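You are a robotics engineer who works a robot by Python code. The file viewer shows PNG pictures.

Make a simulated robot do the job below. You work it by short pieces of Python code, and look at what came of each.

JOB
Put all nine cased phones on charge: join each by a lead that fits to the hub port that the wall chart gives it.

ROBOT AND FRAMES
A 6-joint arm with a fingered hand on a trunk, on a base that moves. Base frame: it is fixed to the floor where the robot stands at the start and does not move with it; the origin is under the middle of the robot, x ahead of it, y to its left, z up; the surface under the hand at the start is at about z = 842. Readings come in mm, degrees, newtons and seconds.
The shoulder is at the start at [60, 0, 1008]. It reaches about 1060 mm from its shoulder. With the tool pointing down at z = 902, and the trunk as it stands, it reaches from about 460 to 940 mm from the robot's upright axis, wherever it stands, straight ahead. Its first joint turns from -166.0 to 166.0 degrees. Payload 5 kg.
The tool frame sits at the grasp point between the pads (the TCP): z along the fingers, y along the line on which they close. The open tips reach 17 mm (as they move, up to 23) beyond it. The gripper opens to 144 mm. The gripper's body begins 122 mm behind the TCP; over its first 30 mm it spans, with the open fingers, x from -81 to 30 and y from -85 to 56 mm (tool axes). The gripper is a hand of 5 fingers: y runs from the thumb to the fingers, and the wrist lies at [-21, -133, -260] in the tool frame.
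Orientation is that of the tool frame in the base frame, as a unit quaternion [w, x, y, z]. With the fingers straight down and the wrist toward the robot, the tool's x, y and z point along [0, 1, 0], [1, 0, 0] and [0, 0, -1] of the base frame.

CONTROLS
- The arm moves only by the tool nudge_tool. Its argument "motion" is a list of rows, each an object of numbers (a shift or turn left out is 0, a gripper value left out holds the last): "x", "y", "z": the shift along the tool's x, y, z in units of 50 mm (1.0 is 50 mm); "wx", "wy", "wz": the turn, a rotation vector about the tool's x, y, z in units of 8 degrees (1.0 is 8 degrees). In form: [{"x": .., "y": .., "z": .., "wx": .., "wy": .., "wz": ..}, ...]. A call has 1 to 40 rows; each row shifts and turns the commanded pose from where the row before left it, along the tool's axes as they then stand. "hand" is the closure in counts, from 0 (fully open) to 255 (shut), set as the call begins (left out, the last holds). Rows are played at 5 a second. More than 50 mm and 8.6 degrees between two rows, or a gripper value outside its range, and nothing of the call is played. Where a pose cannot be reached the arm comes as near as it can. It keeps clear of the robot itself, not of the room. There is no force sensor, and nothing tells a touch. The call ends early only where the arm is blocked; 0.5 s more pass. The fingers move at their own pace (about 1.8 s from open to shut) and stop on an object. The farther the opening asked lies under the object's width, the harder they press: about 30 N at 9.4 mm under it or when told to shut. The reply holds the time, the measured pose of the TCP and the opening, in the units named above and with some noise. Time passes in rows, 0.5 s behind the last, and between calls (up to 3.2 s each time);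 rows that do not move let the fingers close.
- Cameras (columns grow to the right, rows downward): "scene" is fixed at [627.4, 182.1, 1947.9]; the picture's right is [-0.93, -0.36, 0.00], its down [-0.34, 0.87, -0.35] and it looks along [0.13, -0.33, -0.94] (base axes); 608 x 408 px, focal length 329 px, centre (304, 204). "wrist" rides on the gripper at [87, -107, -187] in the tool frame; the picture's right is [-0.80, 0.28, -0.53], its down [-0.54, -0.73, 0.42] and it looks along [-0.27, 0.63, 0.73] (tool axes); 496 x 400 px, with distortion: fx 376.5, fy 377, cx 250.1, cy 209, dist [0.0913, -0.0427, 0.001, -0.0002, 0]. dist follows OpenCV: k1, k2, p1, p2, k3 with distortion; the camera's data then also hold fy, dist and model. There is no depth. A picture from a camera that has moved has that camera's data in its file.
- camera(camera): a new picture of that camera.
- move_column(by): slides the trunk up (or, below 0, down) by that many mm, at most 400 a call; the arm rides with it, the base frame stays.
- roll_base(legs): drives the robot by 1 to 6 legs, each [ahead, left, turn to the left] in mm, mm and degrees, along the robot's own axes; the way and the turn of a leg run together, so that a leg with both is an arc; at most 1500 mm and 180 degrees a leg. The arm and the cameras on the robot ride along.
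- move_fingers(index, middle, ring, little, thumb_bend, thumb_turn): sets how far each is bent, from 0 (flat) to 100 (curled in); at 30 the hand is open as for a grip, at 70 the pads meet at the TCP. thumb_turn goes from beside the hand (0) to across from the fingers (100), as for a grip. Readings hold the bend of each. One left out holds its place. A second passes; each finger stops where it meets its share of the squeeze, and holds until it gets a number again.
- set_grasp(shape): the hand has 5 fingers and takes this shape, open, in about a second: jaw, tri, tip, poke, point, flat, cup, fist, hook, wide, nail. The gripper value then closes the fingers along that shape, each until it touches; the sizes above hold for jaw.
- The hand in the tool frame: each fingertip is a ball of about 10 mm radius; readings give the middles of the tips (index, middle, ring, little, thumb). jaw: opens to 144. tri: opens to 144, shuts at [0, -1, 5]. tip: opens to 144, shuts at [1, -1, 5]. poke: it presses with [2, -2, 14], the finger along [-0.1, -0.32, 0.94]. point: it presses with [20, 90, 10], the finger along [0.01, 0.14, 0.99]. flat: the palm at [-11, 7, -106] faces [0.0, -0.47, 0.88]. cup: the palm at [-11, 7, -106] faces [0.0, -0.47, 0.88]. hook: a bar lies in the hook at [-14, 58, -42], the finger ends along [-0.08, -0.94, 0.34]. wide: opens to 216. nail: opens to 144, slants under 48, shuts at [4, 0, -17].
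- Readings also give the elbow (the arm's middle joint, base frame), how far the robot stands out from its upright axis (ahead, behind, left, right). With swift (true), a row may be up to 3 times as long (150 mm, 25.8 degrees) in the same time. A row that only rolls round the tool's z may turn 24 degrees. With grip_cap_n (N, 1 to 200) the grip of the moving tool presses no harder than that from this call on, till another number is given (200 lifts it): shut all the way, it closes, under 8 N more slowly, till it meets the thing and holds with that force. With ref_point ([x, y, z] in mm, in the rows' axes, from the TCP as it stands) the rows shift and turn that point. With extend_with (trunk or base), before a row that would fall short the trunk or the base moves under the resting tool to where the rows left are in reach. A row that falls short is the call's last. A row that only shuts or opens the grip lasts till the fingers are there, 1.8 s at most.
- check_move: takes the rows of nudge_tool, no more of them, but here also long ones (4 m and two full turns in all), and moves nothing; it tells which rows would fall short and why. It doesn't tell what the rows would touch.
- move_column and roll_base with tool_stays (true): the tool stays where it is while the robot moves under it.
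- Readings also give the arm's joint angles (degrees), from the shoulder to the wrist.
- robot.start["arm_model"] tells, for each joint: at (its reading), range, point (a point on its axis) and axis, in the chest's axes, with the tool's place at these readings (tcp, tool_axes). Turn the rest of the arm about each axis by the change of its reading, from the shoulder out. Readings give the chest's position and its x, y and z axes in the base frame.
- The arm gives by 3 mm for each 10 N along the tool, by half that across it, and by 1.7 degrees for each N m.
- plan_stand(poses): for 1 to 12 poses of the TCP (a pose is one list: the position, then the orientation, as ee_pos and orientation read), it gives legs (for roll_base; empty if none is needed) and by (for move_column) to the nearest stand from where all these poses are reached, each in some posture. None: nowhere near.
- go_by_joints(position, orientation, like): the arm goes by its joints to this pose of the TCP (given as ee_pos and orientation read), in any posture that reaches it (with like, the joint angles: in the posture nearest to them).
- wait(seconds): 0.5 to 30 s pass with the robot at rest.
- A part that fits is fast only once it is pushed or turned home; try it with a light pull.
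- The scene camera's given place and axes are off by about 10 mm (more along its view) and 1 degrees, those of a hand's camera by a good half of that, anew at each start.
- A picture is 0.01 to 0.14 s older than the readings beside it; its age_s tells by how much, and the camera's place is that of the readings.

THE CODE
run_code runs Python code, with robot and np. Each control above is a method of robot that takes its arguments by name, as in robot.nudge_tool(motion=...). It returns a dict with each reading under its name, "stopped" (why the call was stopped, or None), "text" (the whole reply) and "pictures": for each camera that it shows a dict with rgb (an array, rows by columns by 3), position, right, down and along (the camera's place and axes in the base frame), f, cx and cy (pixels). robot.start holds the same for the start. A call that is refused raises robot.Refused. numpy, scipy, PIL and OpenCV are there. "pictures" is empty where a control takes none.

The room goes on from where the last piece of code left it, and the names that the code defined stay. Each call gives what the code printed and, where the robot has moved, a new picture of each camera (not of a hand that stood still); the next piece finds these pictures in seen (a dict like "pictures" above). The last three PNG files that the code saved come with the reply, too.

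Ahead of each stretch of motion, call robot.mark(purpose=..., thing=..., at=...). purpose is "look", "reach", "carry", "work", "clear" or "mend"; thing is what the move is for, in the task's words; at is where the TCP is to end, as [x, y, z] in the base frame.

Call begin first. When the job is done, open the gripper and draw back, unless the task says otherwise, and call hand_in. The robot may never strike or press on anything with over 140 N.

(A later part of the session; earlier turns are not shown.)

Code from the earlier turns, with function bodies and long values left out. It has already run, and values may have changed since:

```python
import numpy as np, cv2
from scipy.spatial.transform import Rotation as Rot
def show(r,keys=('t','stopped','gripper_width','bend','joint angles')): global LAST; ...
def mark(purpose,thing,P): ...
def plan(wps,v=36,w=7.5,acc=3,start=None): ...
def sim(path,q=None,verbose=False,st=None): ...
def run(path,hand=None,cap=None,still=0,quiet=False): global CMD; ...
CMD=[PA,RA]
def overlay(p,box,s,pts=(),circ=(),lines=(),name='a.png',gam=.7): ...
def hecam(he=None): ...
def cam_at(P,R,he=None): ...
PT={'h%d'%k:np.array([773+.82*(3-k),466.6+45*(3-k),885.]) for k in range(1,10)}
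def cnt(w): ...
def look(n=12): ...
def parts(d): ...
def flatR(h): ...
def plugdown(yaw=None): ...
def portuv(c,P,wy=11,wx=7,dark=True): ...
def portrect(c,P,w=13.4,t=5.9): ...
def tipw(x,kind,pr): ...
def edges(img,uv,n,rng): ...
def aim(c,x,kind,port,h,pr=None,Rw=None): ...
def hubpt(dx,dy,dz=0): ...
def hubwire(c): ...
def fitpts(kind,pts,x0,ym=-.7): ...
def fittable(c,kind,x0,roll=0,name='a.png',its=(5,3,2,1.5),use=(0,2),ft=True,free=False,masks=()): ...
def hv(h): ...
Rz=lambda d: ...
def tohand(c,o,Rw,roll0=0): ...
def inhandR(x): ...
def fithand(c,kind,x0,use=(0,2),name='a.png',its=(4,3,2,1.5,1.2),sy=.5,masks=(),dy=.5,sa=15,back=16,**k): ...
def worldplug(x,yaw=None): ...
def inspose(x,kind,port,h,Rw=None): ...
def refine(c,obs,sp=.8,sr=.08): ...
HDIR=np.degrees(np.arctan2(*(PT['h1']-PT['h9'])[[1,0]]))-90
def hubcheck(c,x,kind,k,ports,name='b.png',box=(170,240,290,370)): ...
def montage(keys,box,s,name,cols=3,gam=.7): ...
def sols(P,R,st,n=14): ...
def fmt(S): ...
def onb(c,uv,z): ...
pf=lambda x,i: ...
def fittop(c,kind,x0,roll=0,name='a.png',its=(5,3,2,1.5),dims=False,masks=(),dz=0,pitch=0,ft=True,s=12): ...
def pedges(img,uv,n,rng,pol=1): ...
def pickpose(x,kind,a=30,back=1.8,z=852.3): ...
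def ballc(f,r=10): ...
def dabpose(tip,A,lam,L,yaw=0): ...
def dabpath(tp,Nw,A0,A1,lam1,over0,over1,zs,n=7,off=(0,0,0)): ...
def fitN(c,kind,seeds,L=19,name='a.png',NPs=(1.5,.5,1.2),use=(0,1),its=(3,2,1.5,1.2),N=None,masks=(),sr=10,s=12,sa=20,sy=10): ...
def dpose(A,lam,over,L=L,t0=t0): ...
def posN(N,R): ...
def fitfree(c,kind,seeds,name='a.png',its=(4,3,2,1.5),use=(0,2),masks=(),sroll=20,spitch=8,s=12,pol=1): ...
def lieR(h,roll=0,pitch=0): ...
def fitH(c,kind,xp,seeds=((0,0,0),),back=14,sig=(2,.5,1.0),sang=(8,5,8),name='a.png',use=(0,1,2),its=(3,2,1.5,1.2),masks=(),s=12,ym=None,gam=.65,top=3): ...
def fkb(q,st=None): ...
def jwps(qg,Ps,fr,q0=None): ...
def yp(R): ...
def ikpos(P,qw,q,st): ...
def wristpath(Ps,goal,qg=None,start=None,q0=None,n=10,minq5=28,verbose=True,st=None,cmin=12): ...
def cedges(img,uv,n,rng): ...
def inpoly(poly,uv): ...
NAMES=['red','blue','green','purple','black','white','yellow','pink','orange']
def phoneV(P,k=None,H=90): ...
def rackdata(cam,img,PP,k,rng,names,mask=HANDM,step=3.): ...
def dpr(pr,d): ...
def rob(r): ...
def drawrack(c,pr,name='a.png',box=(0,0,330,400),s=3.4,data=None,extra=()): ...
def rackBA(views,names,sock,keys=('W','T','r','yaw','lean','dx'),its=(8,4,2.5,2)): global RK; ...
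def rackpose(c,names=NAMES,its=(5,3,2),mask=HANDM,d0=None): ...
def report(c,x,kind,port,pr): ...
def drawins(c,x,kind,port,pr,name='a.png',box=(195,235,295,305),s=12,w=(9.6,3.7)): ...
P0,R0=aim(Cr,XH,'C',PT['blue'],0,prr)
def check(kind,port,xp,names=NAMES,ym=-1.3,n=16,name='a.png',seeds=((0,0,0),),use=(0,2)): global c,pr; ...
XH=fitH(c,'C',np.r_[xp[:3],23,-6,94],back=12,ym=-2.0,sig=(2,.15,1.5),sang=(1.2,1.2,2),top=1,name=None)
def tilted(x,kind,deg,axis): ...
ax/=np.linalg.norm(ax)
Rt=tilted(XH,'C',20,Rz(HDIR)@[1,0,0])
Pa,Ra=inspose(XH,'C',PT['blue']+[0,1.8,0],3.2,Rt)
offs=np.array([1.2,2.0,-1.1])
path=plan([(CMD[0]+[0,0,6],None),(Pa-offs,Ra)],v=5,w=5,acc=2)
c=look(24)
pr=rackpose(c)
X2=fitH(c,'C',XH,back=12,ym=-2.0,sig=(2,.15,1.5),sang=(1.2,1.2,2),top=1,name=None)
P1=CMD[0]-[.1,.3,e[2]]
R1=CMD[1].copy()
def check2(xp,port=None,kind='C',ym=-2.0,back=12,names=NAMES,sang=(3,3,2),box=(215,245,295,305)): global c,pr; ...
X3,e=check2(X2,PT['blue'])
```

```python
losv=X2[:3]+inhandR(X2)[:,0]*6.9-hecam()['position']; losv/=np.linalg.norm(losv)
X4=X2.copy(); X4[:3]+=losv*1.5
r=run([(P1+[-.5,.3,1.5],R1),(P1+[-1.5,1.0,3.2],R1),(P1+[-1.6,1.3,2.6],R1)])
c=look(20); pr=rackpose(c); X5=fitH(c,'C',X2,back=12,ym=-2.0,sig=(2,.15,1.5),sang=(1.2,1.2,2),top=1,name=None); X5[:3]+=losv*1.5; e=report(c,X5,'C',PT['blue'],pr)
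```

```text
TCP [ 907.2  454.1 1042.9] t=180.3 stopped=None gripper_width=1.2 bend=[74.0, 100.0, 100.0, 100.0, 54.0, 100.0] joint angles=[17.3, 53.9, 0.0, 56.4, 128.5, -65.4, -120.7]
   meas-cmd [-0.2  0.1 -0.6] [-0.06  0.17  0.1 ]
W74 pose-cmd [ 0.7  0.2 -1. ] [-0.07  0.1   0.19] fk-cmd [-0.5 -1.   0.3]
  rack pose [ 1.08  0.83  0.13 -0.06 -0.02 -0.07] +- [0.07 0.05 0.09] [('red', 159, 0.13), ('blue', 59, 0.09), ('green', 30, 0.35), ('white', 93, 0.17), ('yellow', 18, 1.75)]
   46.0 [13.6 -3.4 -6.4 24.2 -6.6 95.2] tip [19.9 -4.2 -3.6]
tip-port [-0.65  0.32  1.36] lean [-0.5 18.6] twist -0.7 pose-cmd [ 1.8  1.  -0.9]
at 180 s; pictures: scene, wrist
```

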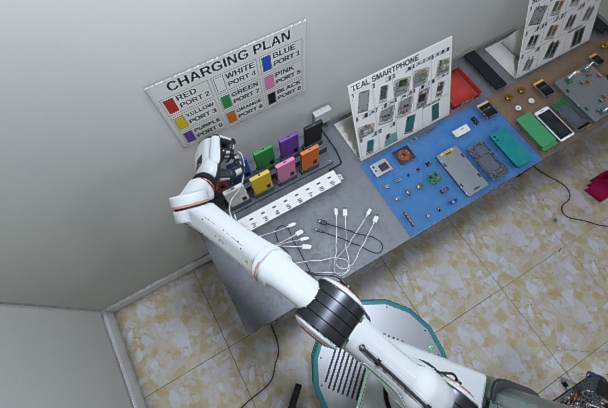

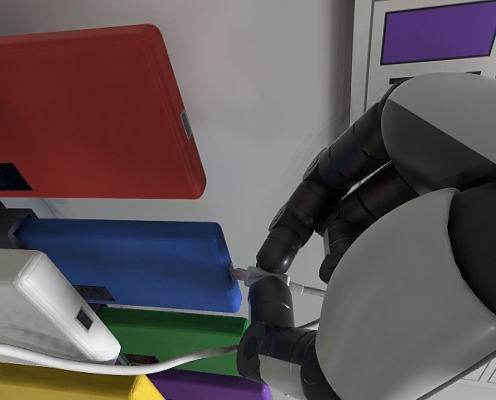

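```python
r=run([(CMD[0]+[.7,1.3,.6],R1)])
c=look(16); pr=rackpose(c); e=report(c,X5,'C',PT['blue'],pr)
P1=CMD[0]-[e[0]*.8,0,e[2]]
r=run([(P1+[0,0,z],R1) for z in (1,-.2,-1.3)])
X3,e=check2(X2,PT['blue'])
```

```text
TCP [ 909.8  454.6 1043.3] t=180.8 stopped=None gripper_width=1.2 bend=[74.0, 100.0, 100.0, 100.0, 54.0, 100.0] joint angles=[17.2, 54.0, 0.0, 55.9, 128.8, -65.6, -121.0]
   meas-cmd [ 1.7 -0.7 -0.8] [-0.06  0.17  0.1 ]
W75 pose-cmd [ 1.4 -0.5 -1. ] [-0.09  0.17  0.11] fk-cmd [-0.4 -0.6  2. ]
  rack pose [ 0.29  1.56  0.75 -0.06 -0.05 -0.02] +- [0.07 0.05 0.09] [('red', 157, 0.14), ('blue', 58, 0.13), ('green', 31, 0.25), ('white', 91, 0.14), ('yellow', 17, 2.02)]
tip-port [-0.05  1.64  2.62] lean [-0.5 18.6] twist -0.8 pose-cmd [ 1.7  1.1 -0.2]
TCP [ 908.9  457.1 1040.9] t=181.9 stopped=None gripper_width=1.5 bend=[74.0, 100.0, 100.0, 100.0, 54.0, 100.0] joint angles=[17.2, 54.2, 0.0, 56.0, 128.5, -65.5, -120.5]
   meas-cmd [0.7 1.8 0.7] [-0.06  0.17  0.1 ]
W76 pose-cmd [0.7 1.1 0.1] [-0.1   0.08  0.15] fk-cmd [-0.3 -0.6  2.9]
  rack pose [ 0.56  0.62  0.18 -0.03 -0.04 -0.04] +- [0.07 0.05 0.09] [('red', 160, 0.15), ('blue', 54, 0.1), ('green', 29, 0.32), ('white', 97, 0.16), ('yellow', 16, 1.79)]
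   33.6 [13.3 -3.5 -6.8 24.5 -7.4 93.6] tip [19.5 -4.4 -4. ]
tip-port [-1.56  3.54  0.15] lean [-1.2 18.2] twist 0.9 pose-cmd [1.3 1.8 0.3]
at 182 s; pictures: scene, wrist, a.png
```

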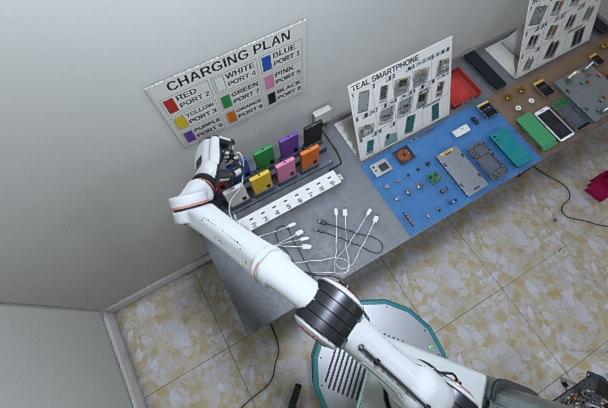

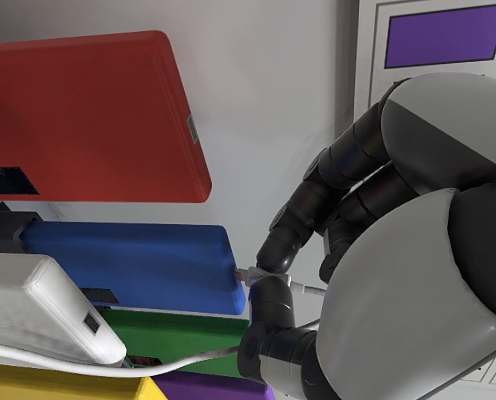

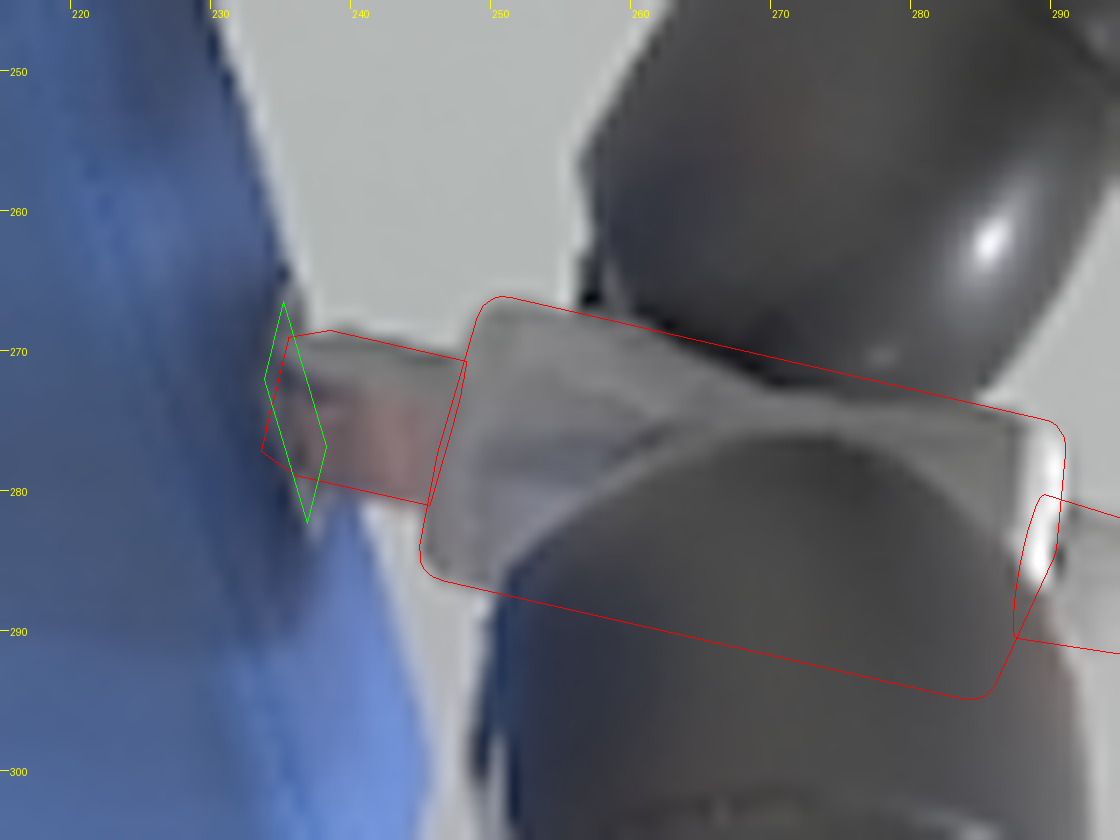

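```python
FB=losv*2.4; print(FB)
XH=X2.copy(); XH[:3]+=FB
e=report(c,XH,'C',PT['blue'],pr); offs=pr[0]-CMD[0]-[0,0,.7]; dR=CMD[1]@pr[1].T
def insp(dy,h,deg,dx=0):
    P,R=inspose(XH,'C',PT['blue']+[dx,dy,0],h,tilted(XH,'C',deg,Rz(HDIR)@[1,0,0])); return P-offs,dR@R
path=[insp(.6,-1.5,18.5),insp(0,-2,15),insp(0,-2.2,11),insp(0,-2.6,7),insp(0,-3,3),insp(0,-3.6,0)]; ok,_=sim(path)
r=run(path)
X3,e=check2(XH,PT['blue'],ym=-2.0+FB[1])
```

```text
[-0.76  1.16  1.96]
tip-port [ 0.21  1.78 -0.87] lean [ 0.  18.9] twist -0.1 pose-cmd [1.3 1.8 0.3]
  sim: rows 6 err 0.0 jump 3 margin 36 q5 66..79 clear 23 ('knuckle', 'wall') q [  13.   64.    0.   48.  120.  -79. -120.]
TCP [ 908.4  460.2 1044.1] t=183.5 stopped=None gripper_width=1.1 bend=[74.0, 100.0, 100.0, 100.0, 55.0, 100.0] joint angles=[13.4, 63.2, 0.0, 48.7, 119.9, -78.8, -119.8]
   meas-cmd [0.4 1.5 1.9] [ 0.01 -0.    0.15]
W77 pose-cmd [1.8 1.6 1.6] [-0.01  0.04  0.2 ] fk-cmd [-0.3  0.2  3.4]
  rack pose [-0.43  0.6  -0.44  0.   -0.04  0.  ] +- [0.07 0.05 0.06] [('red', 152, 0.14), ('blue', 63, 0.08), ('green', 29, 0.64), ('purple', 8, 0.53), ('white', 105, 0.16), ('yellow', 10, 0.31)]
   33.6 [12.6 -2.2 -5.4 23.1 -6.8 94.2] tip [18.9 -3.1 -2.7]
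tip-port [-0.21  1.15 -1.43] lean [-0.6  0.9] twist 0.6 pose-cmd [1.4 2.2 1.2]
at 184 s; pictures: scene, wrist, a.png
```

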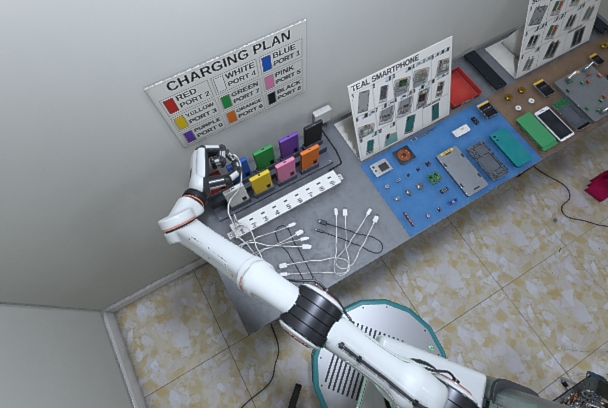

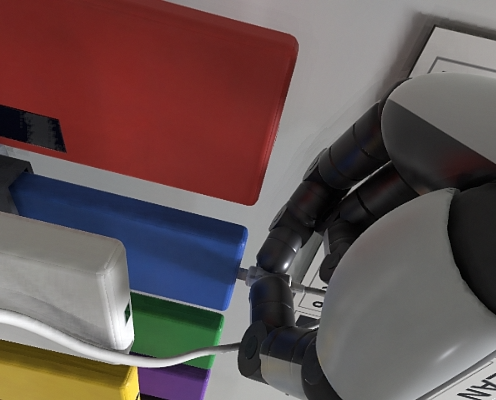

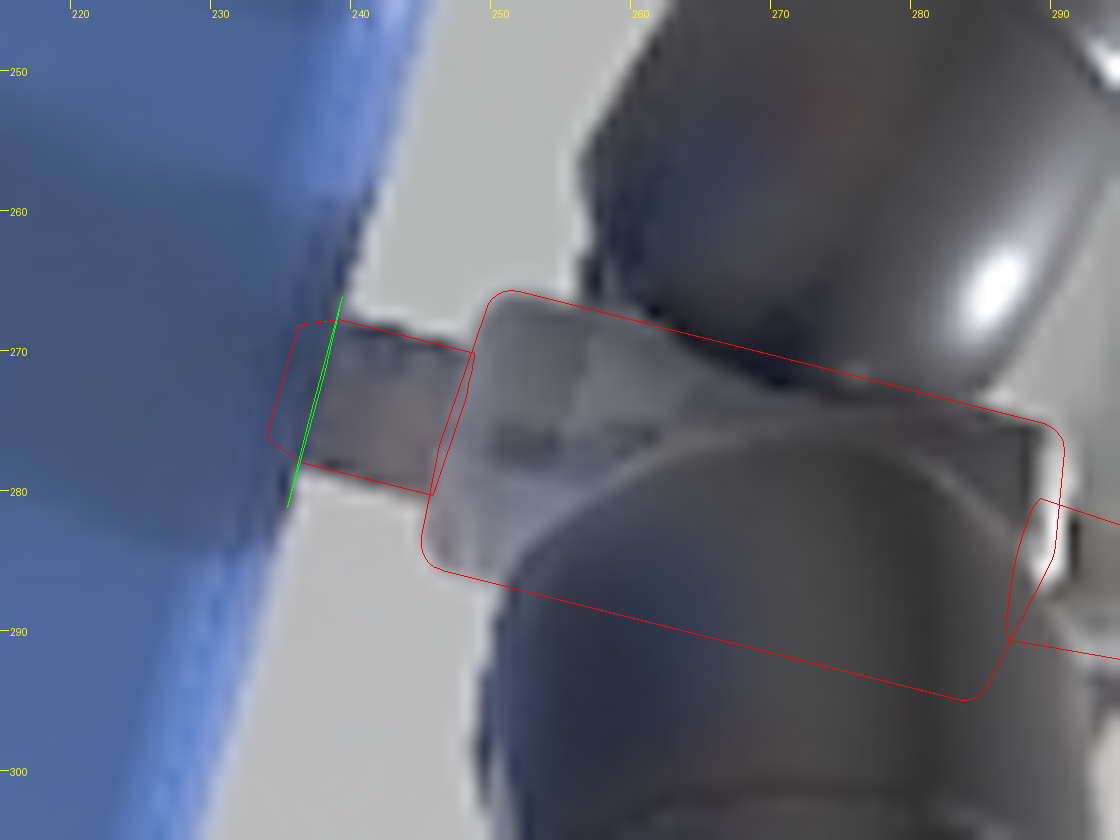

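```python
P2,R2=CMD[0].copy(),CMD[1].copy()
r=run([(P2+d,R2) for d in ([0,-1,0],[.6,-1.8,-.4],[-.6,-1.5,-.9],[0,-.7,-1.4],[0,-1.4,-1.9])]); print(r['fingertips'])
X3,e=check2(X3,PT['blue'],ym=-2.0+FB[1])
```

```text
TCP [ 909.   460.4 1041.8] t=185.1 stopped=None gripper_width=1.1 bend=[74.0, 100.0, 100.0, 100.0, 55.0, 100.0] joint angles=[13.4, 63.4, 0.0, 48.6, 119.8, -78.8, -119.8]
   meas-cmd [1.  3.1 1.5] [-0.07  0.04  0.11]
[[5.2, 10.8, -14.8], [-12.1, -2.7, -84.1], [-36.4, -6.2, -93.5], [-53.2, -7.5, -99.3], [2.0, -12.9, -18.9]]
W78 pose-cmd [0.5 3.  2. ] [-0.02  0.04  0.14] fk-cmd [-0.   1.6  3.8]
  rack pose [ 1.09  0.36  0.04  0.01 -0.05  0.08] +- [0.07 0.05 0.06] [('red', 154, 0.14), ('blue', 63, 0.08), ('green', 18, 0.59), ('purple', 8, 0.32), ('white', 107, 0.15), ('yellow', 9, 0.38)]
   27.7 [12.2 -2.4 -5.6 23.5 -7.4 94.1] tip [18.5 -3.3 -2.9]
tip-port [-0.2   0.94 -2.08] lean [-1.1  0.4] twist 0.7 pose-cmd [1.6 3.4 2. ]
at 185 s; pictures: scene, wrist, a.png
```

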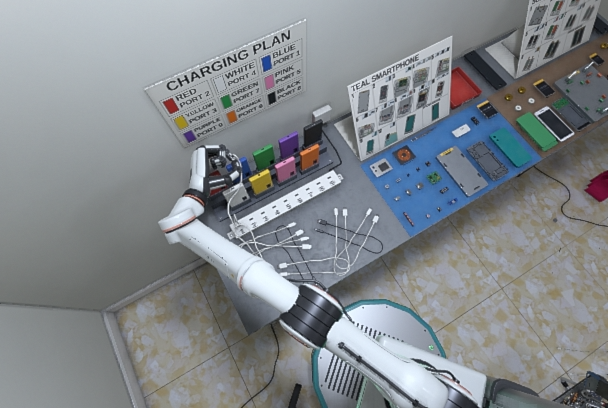

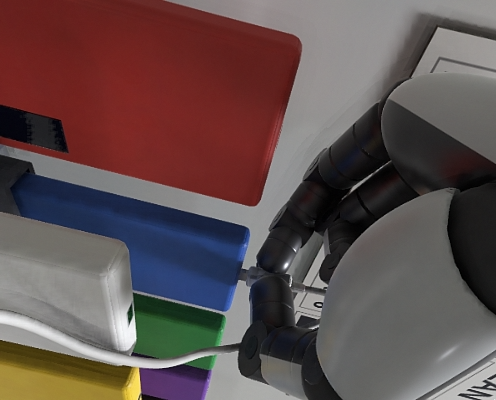

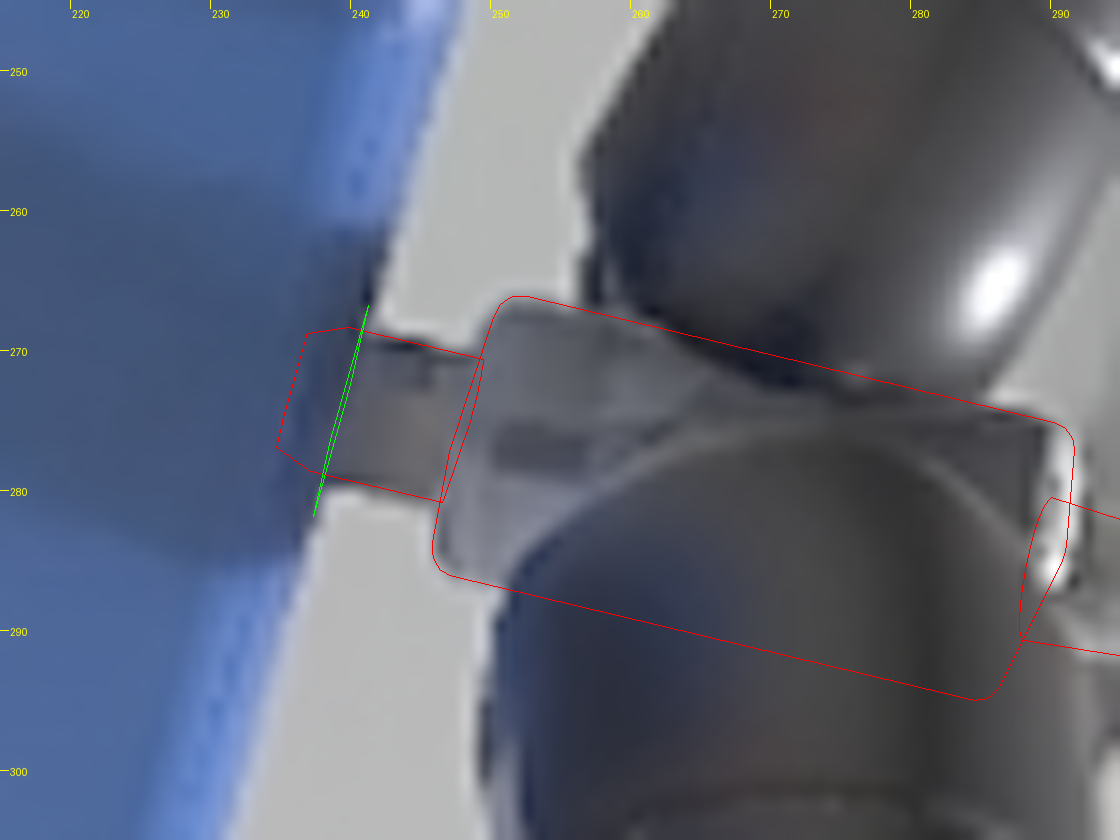

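```python
r=run([(P2+d,R2) for d in ([0,.6,-2.3],[.9,-.4,-2.7],[0,-1.6,-3.1],[-.9,-.4,-3.5],[0,.8,-3.9],[0,-.6,-4.3])]); print(r['fingertips'])
X3,e=check2(X3,PT['blue'],ym=-2.0+FB[1],back=11)
```

```text
TCP [ 909.1  460.3 1042. ] t=186.5 stopped=None gripper_width=1.3 bend=[74.0, 100.0, 100.0, 100.0, 55.0, 100.0] joint angles=[13.4, 63.7, 0.0, 48.3, 119.8, -78.9, -119.8]
   meas-cmd [1.1 2.2 4.1] [ 0.01 -0.    0.15]
[[5.2, 10.8, -14.8], [-12.1, -2.7, -84.1], [-36.4, -6.2, -93.5], [-53.2, -7.5, -99.3], [1.0, -12.0, -18.1]]
W79 pose-cmd [1.1 1.9 4. ] [0.04 0.02 0.16] fk-cmd [0.3 0.7 4.7]
  rack pose [ 0.82  1.37 -0.49 -0.04 -0.03  0.05] +- [0.07 0.05 0.06] [('red', 157, 0.13), ('blue', 63, 0.07), ('green', 18, 0.59), ('purple', 7, 0.39), ('white', 106, 0.15), ('yellow', 9, 0.33)]
   24.8 [11.6 -2.5 -5.3 25.  -8.4 94.2] tip [17.8 -3.5 -2.4]
tip-port [-0.11  0.86 -2.56] lean [-2.1 -1.1] twist 0.4 pose-cmd [1.9 3.3 3.5]
at 187 s; pictures: scene, wrist, a.png
```

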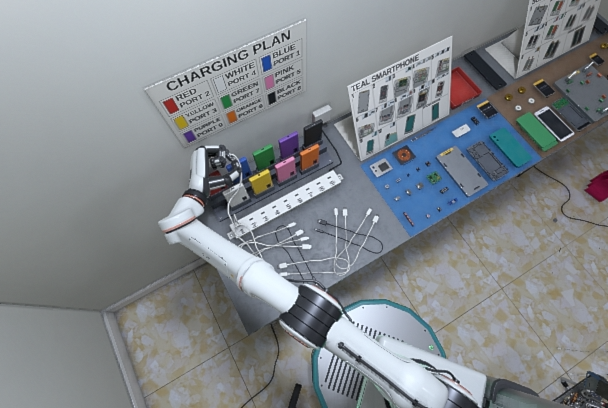

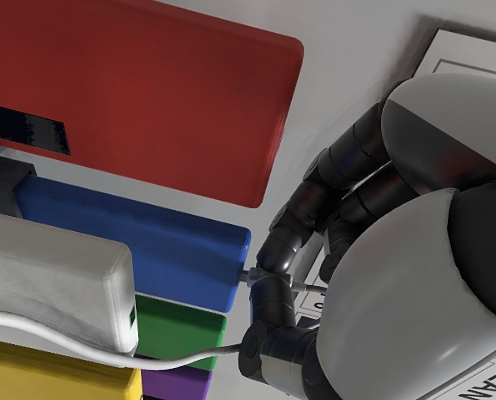

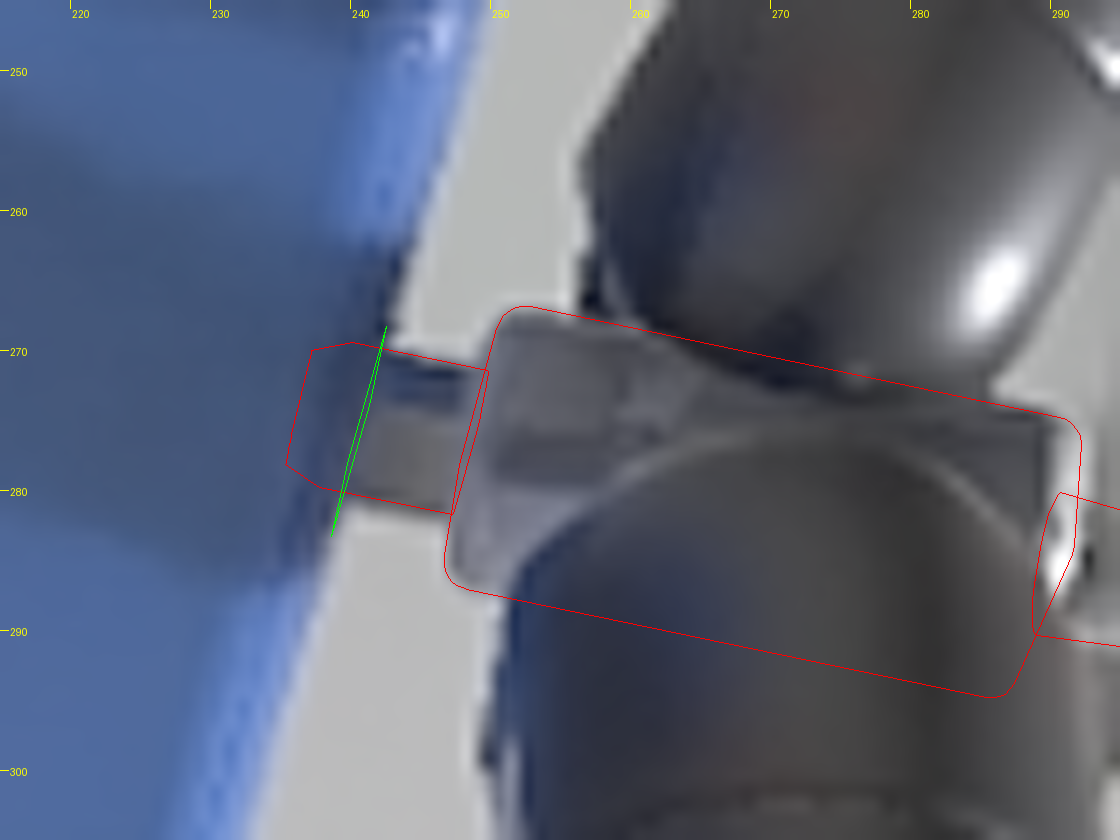

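```python
r=run([(P2+d,R2) for d in ([-1.2,-.6,-4.4],[-2,-.2,-4.8],[-1.2,.8,-5.2],[-1,-1.2,-5.6],[-1,0,-6])]); print(r['fingertips'])
X3,e=check2(X3,PT['blue'],ym=-2.0+FB[1],back=11)
```

```text
TCP [ 908.1  462.  1040.2] t=187.7 stopped=None gripper_width=1.3 bend=[74.0, 100.0, 100.0, 100.0, 55.0, 100.0] joint angles=[13.3, 63.6, 0.0, 48.4, 119.8, -78.9, -119.6]
   meas-cmd [1.1 3.3 4. ] [ 0.01 -0.    0.15]
[[5.2, 10.8, -14.8], [-12.1, -2.7, -84.1], [-36.4, -6.2, -93.5], [-53.2, -7.5, -99.3], [1.0, -12.0, -18.1]]
W80 pose-cmd [1.4 2.6 4.5] [ 0.04 -0.02  0.1 ] fk-cmd [1.  1.6 6.9]
  rack pose [ 0.88  0.66 -0.04 -0.05 -0.05  0.1 ] +- [0.07 0.05 0.06] [('red', 158, 0.12), ('blue', 61, 0.09), ('green', 18, 0.53), ('purple', 7, 0.32), ('white', 108, 0.16), ('yellow', 9, 0.21)]
   30.8 [11.7 -2.5 -5.3 25.1 -8.8 94.2] tip [17.9 -3.6 -2.4]
tip-port [-0.78  1.48 -3.45] lean [-2.4 -1.2] twist 0.4 pose-cmd [2.3 3.3 4.5]
at 188 s; pictures: scene, wrist, a.png
```

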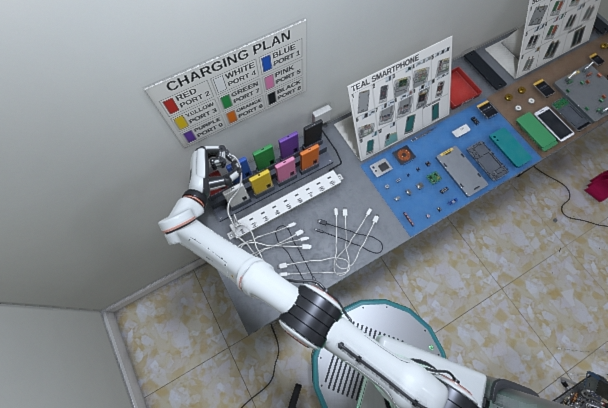

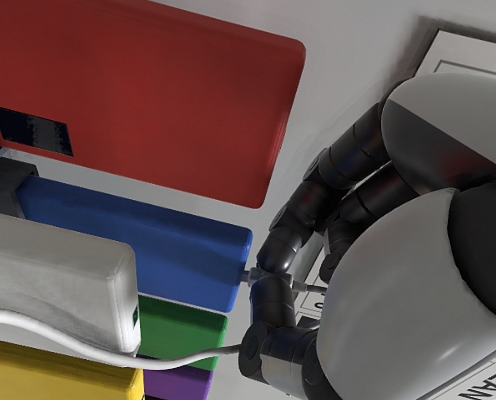

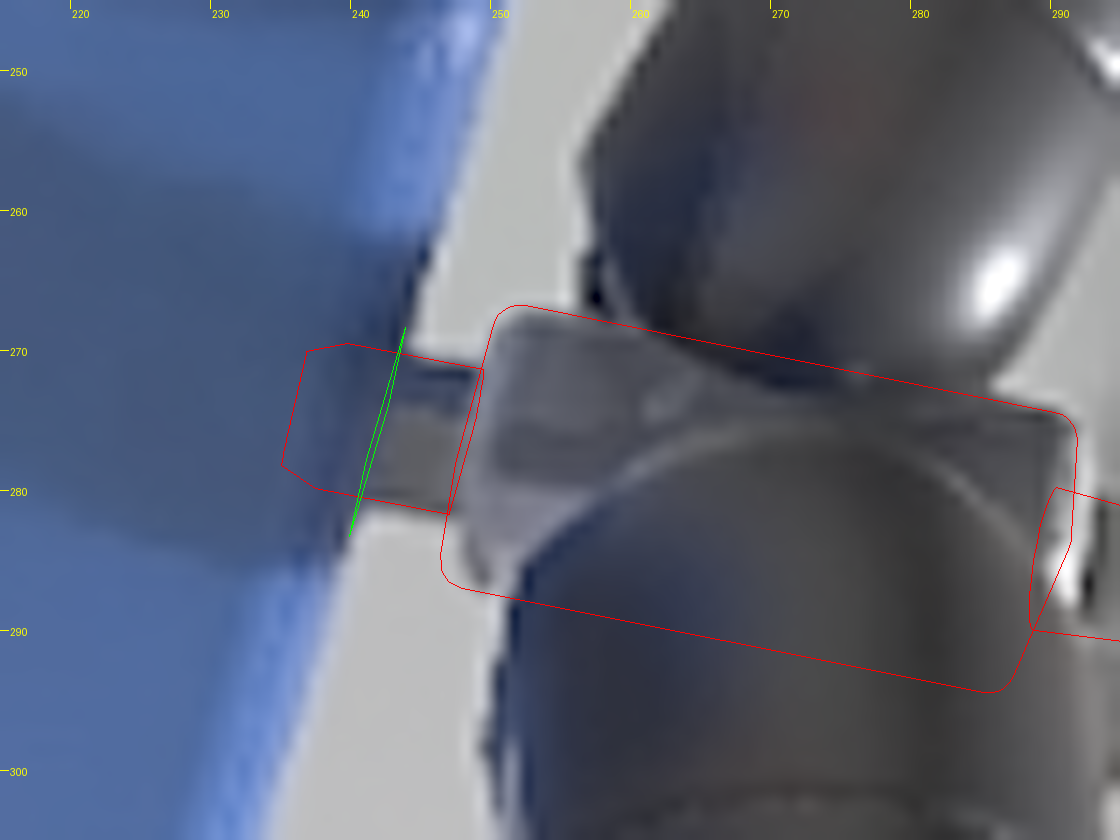

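```python
P3,R3=CMD[0].copy(),CMD[1].copy(); piv=PT['blue']-[2,3,4.5]
def about(P,R,piv,rv,d=(0,0,0)):
    Q=Rot.from_rotvec(np.radians(rv)).as_matrix(); return piv+Q@(P-piv)+d,Q@R
r=run([about(P3,R3,piv,[0,0,a]) for a in (2,4)])
if LAST['ee_pos'][2]>1038.6:
    r=run([about(P3,R3,piv,[0,0,a]) for a in (1,-2,-4)])
print(r['fingertips'])
X3,e=check2(X3-[1,0,.4,0,0,0],PT['blue'],ym=-2.0+FB[1],back=10)
```

```text
TCP [ 909.4  462.  1040.5] t=188.8 stopped=None gripper_width=1.3 bend=[74.0, 100.0, 100.0, 100.0, 55.0, 100.0] joint angles=[13.6, 59.5, 0.0, 56.3, 114.4, -73.6, -117.5]
   meas-cmd [1.8 3.3 4.3] [-0.05 -0.03  0.26]
TCP [ 907.8  461.6 1039. ] t=189.7 stopped=None gripper_width=1.1 bend=[74.0, 100.0, 100.0, 100.0, 55.0, 100.0] joint angles=[13.1, 68.7, 0.0, 39.1, 124.5, -84.4, -121.1]
   meas-cmd [1.4 3.  2.8] [ 0.11 -0.32  0.26]
[[5.2, 10.8, -14.8], [-12.1, -2.7, -84.1], [-36.4, -6.2, -93.5], [-53.2, -7.5, -99.3], [1.0, -12.0, -18.1]]
W81 pose-cmd [2.1 3.2 2.3] [ 0.15 -0.29  0.28] fk-cmd [1.3 1.2 6.1]
  rack pose [ 0.82 -0.    1.26 -0.02 -0.05 -0.01] +- [0.05 0.05 0.07] [('red', 177, 0.07), ('blue', 57, 0.11), ('green', 38, 0.29), ('purple', 26, 0.13), ('white', 100, 0.17), ('yellow', 4, 0.09)]
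   34.2 [ 10.4  -2.6  -5.7  27.1 -10.4  94.5] tip [16.4 -3.9 -2.6]
tip-port [-0.52  1.12 -2.98] lean [-3.8 -2.9] twist -4.1 pose-cmd [2.9 3.2 3.5]
at 190 s; pictures: scene, wrist, a.png
```

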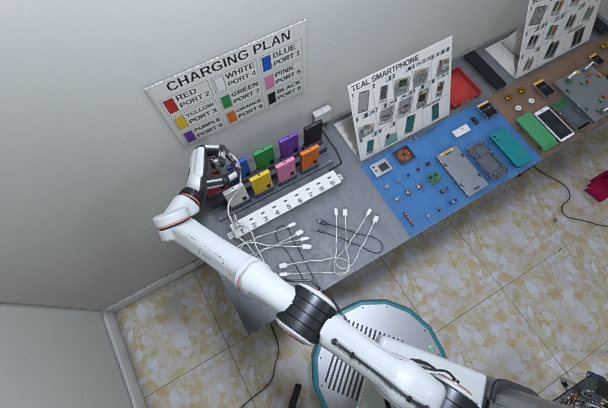

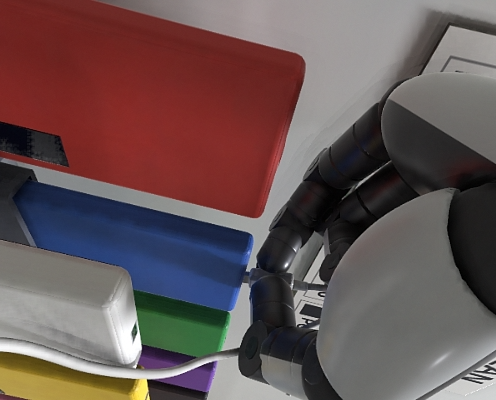

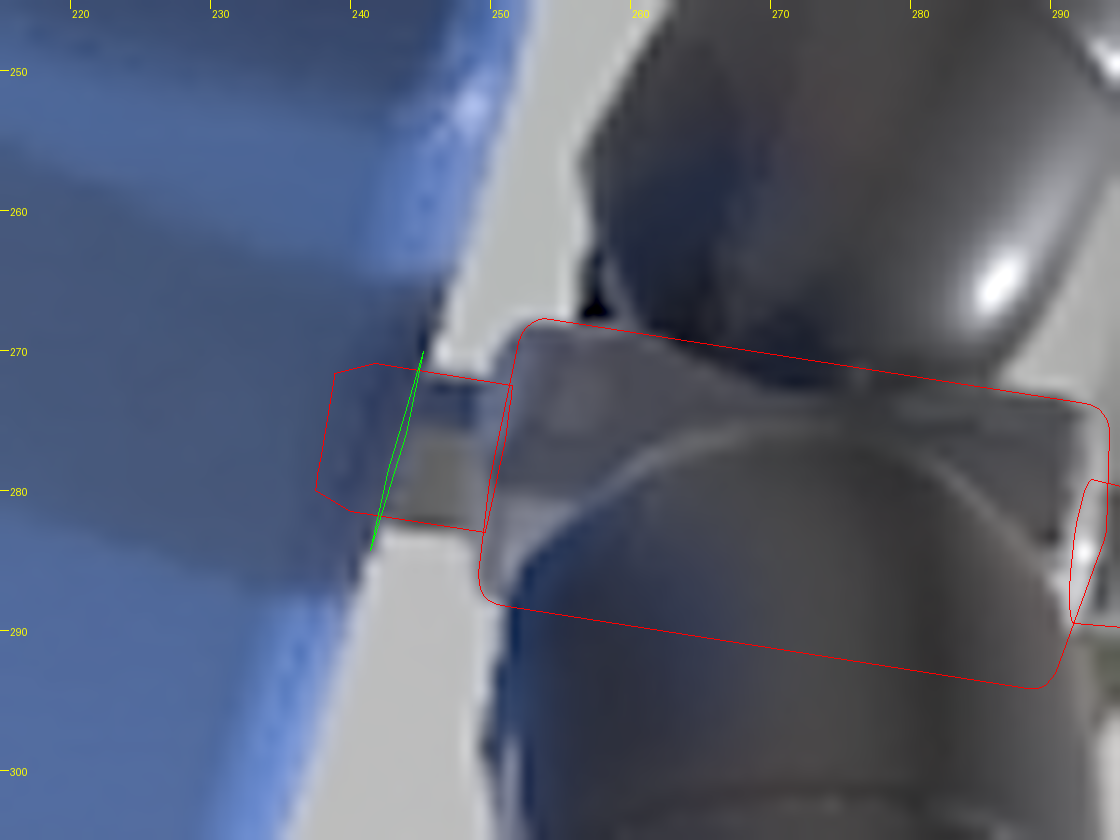

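```python
r=run([about(P3,R3,piv,[0,0,a],d) for a,d in ((-2,[-1,-.7,.5]),(0,[-2.2,-1.5,.5]),(0,[-3,-2.3,0]),(0,[-3,-2.3,-.5]))]); print(r['fingertips'])
X3,e=check2(X3,PT['blue'],ym=-2.0+FB[1],back=9,sang=(5,5,2))
```

```text
TCP [ 906.8  459.3 1040.1] t=190.8 stopped=None gripper_width=1.1 bend=[74.0, 100.0, 100.0, 100.0, 55.0, 100.0] joint angles=[13.3, 62.8, 0.0, 50.0, 119.4, -78.8, -118.5]
   meas-cmd [2.8 2.9 4.4] [ 0.2  -0.15  0.01]
[[5.5, 11.0, -15.0], [-12.1, -2.7, -84.1], [-36.4, -6.2, -93.5], [-53.2, -7.5, -99.3], [1.7, -12.6, -18.4]]
W82 pose-cmd [2.2 2.9 4.3] [ 0.26 -0.18  0.  ] fk-cmd [1.  2.5 6.5]
  rack pose [ 0.62  1.07 -0.12 -0.02 -0.07  0.05] +- [0.07 0.05 0.06] [('red', 149, 0.12), ('blue', 59, 0.14), ('green', 46, 0.41), ('purple', 8, 0.39), ('white', 112, 0.19), ('yellow', 10, 0.26)]
   34.9 [11.9 -1.2 -7.2 24.4 -2.5 94.8] tip [18.2 -1.5 -4.3]
tip-port [-1.33  1.94 -3.43] lean [4. 0.] twist -0.2 pose-cmd [2.8 3.9 4.2]
at 191 s; pictures: scene, wrist, a.png
```

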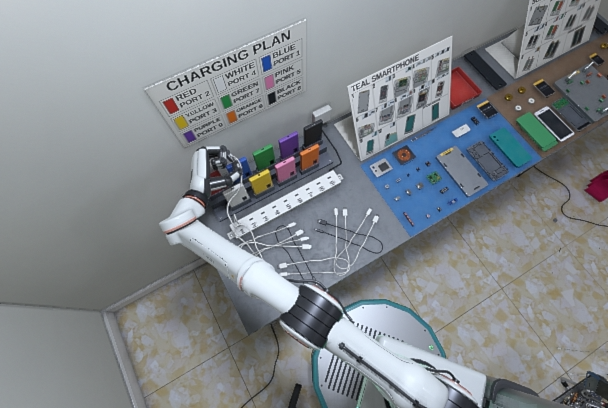

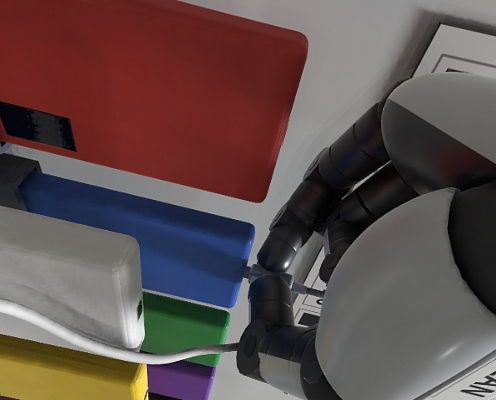

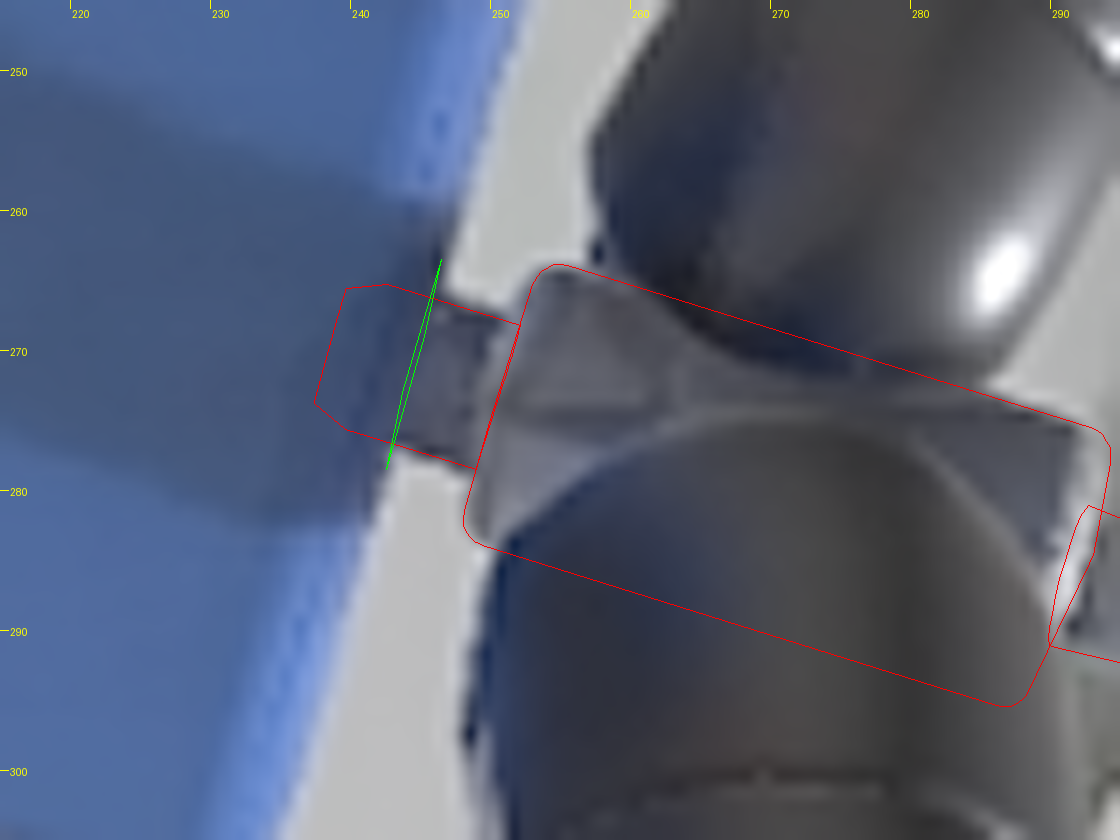

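```python
r=run([about(P3,R3,piv,[0,0,0],d) for d in ([-2.2,-3,-.5],[-1.6,-4,-.5],[-1.6,-5,-.5])]); print(r['fingertips'])
X3,e=check2(X3,PT['blue'],ym=-2.0+FB[1],back=9,sang=(5,5,2))
```

```text
TCP [ 906.9  458.7 1039.7] t=191.7 stopped=None gripper_width=1.5 bend=[74.0, 100.0, 100.0, 100.0, 55.0, 100.0] joint angles=[13.5, 62.8, 0.0, 50.0, 119.3, -78.5, -118.6]
   meas-cmd [1.5 5.  4. ] [ 0.33 -0.1  -0.01]
[[5.5, 11.0, -15.0], [-12.1, -2.7, -84.1], [-36.4, -6.2, -93.5], [-53.2, -7.5, -99.3], [1.7, -12.6, -18.4]]
W83 pose-cmd [1.3 5.1 3.7] [ 0.34 -0.11  0.03] fk-cmd [0.7 3.2 6.1]
  rack pose [ 0.72  0.26  0.24 -0.02 -0.09  0.05] +- [0.07 0.05 0.06] [('red', 147, 0.13), ('blue', 59, 0.14), ('green', 46, 0.41), ('purple', 9, 0.62), ('white', 112, 0.2), ('yellow', 10, 0.25)]
   35.0 [12.5 -1.3 -8.  21.3 -2.8 95.3] tip [18.9 -1.6 -5.5]
tip-port [-0.96  2.06 -3.76] lean [3.4 3.3] twist -0.4 pose-cmd [2.  5.4 4. ]
at 192 s; pictures: scene, wrist, a.png
```

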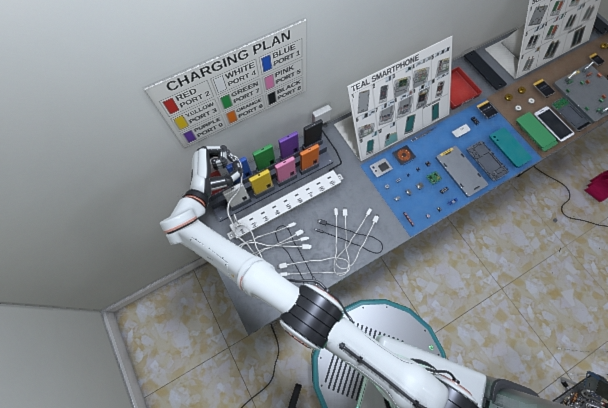

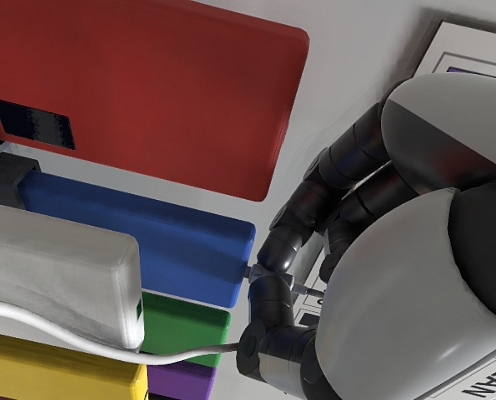

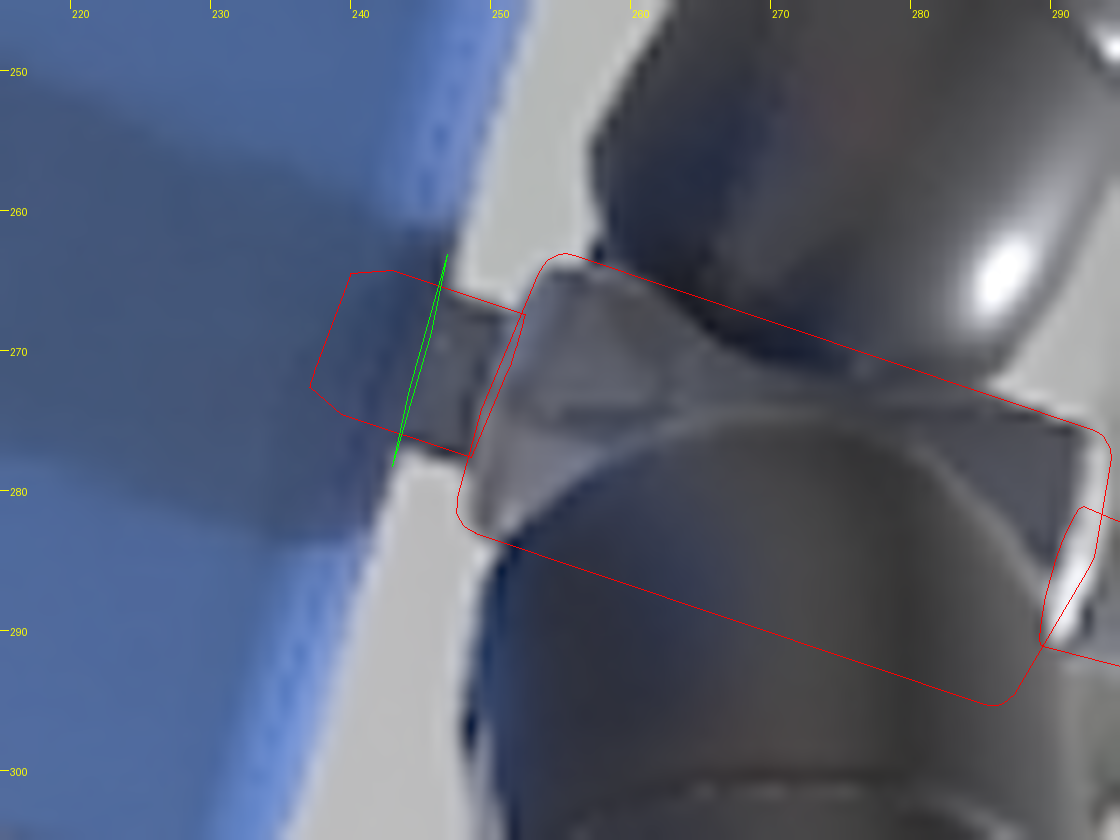

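```python
def ballmid(ft=None):
    ft=np.array(LAST['fingertips'] if ft is None else ft); return (ft[0]+ft[4])/2+FB+[0,.6,0]
offs=np.array([1.3,2.0,-.8]); R3=CMD[1].copy()
Pz=pr[0]-offs+[0,-.6,0]; print(Pz,CMD[0])
BM=np.array([4.2,-1.8,-16.9])+FB+[0,.6,0]
Pt=PT['blue']+[0,0,3.3+23.3+3]-R3@BM-offs; print(Pt)
mark('work','press the phone plug home in the blue phone',Pt-[0,0,9])
r=run([((CMD[0]+Pz)/2,R3),(Pz,R3)])
r=run([(Pz,R3)]+plan([(Pt,R3)],v=6,acc=2,start=[Pz,R3]),hand=cnt(14)); print(r['fingertips'])
c=look(16); pr=rackpose(c); overlay(c,(195,230,315,320),10,name='a.png',gam=.65,lines=[portrect(cam_at(*pr),PT['blue'],9.6,3.7)])
print('ball mid - port',pr[0]+pr[1]@BM-PT['blue'])
```

```text
[ 906.11  456.42 1040.44] [ 905.4   453.66 1035.66]
[ 907.61  452.74 1055.87]
TCP [ 906.2  458.6 1040.5] t=192.3 stopped=None gripper_width=1.3 bend=[74.0, 100.0, 100.0, 100.0, 55.0, 100.0] joint angles=[13.4, 63.0, 0.0, 49.4, 119.8, -78.7, -119.2]
   meas-cmd [0.1 2.2 0.1] [ 0.1   0.   -0.03]
TCP [ 910.   454.6 1053.9] t=194.4 stopped=None gripper_width=15.5 bend=[73.0, 93.0, 95.0, 96.0, 51.0, 100.0] joint angles=[13.8, 62.0, 0.0, 49.2, 120.0, -78.5, -120.8]
   meas-cmd [ 2.4  1.9 -2. ] [0.12 0.06 0.05]
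[[4.4, 17.5, -15.7], [-11.8, -5.0, -66.1], [-35.1, -10.1, -79.4], [-52.2, -11.2, -88.5], [3.5, -18.3, -18.1]]
W84 pose-cmd [ 2.6  1.7 -1.6] [0.12 0.07 0.06] fk-cmd [0.9 0.8 1.5]
  rack pose [ 0.34  0.17  0.8   0.01 -0.04 -0.03] +- [0.07 0.09 0.06] [('red', 125, 0.07), ('blue', 69, 0.17), ('green', 54, 0.32), ('purple', 15, 0.11), ('white', 80, 0.18), ('yellow', 12, 0.16)]
ball mid - port [ 1.61 -0.11 29.63]
at 194 s; pictures: scene, wrist, a.png
```

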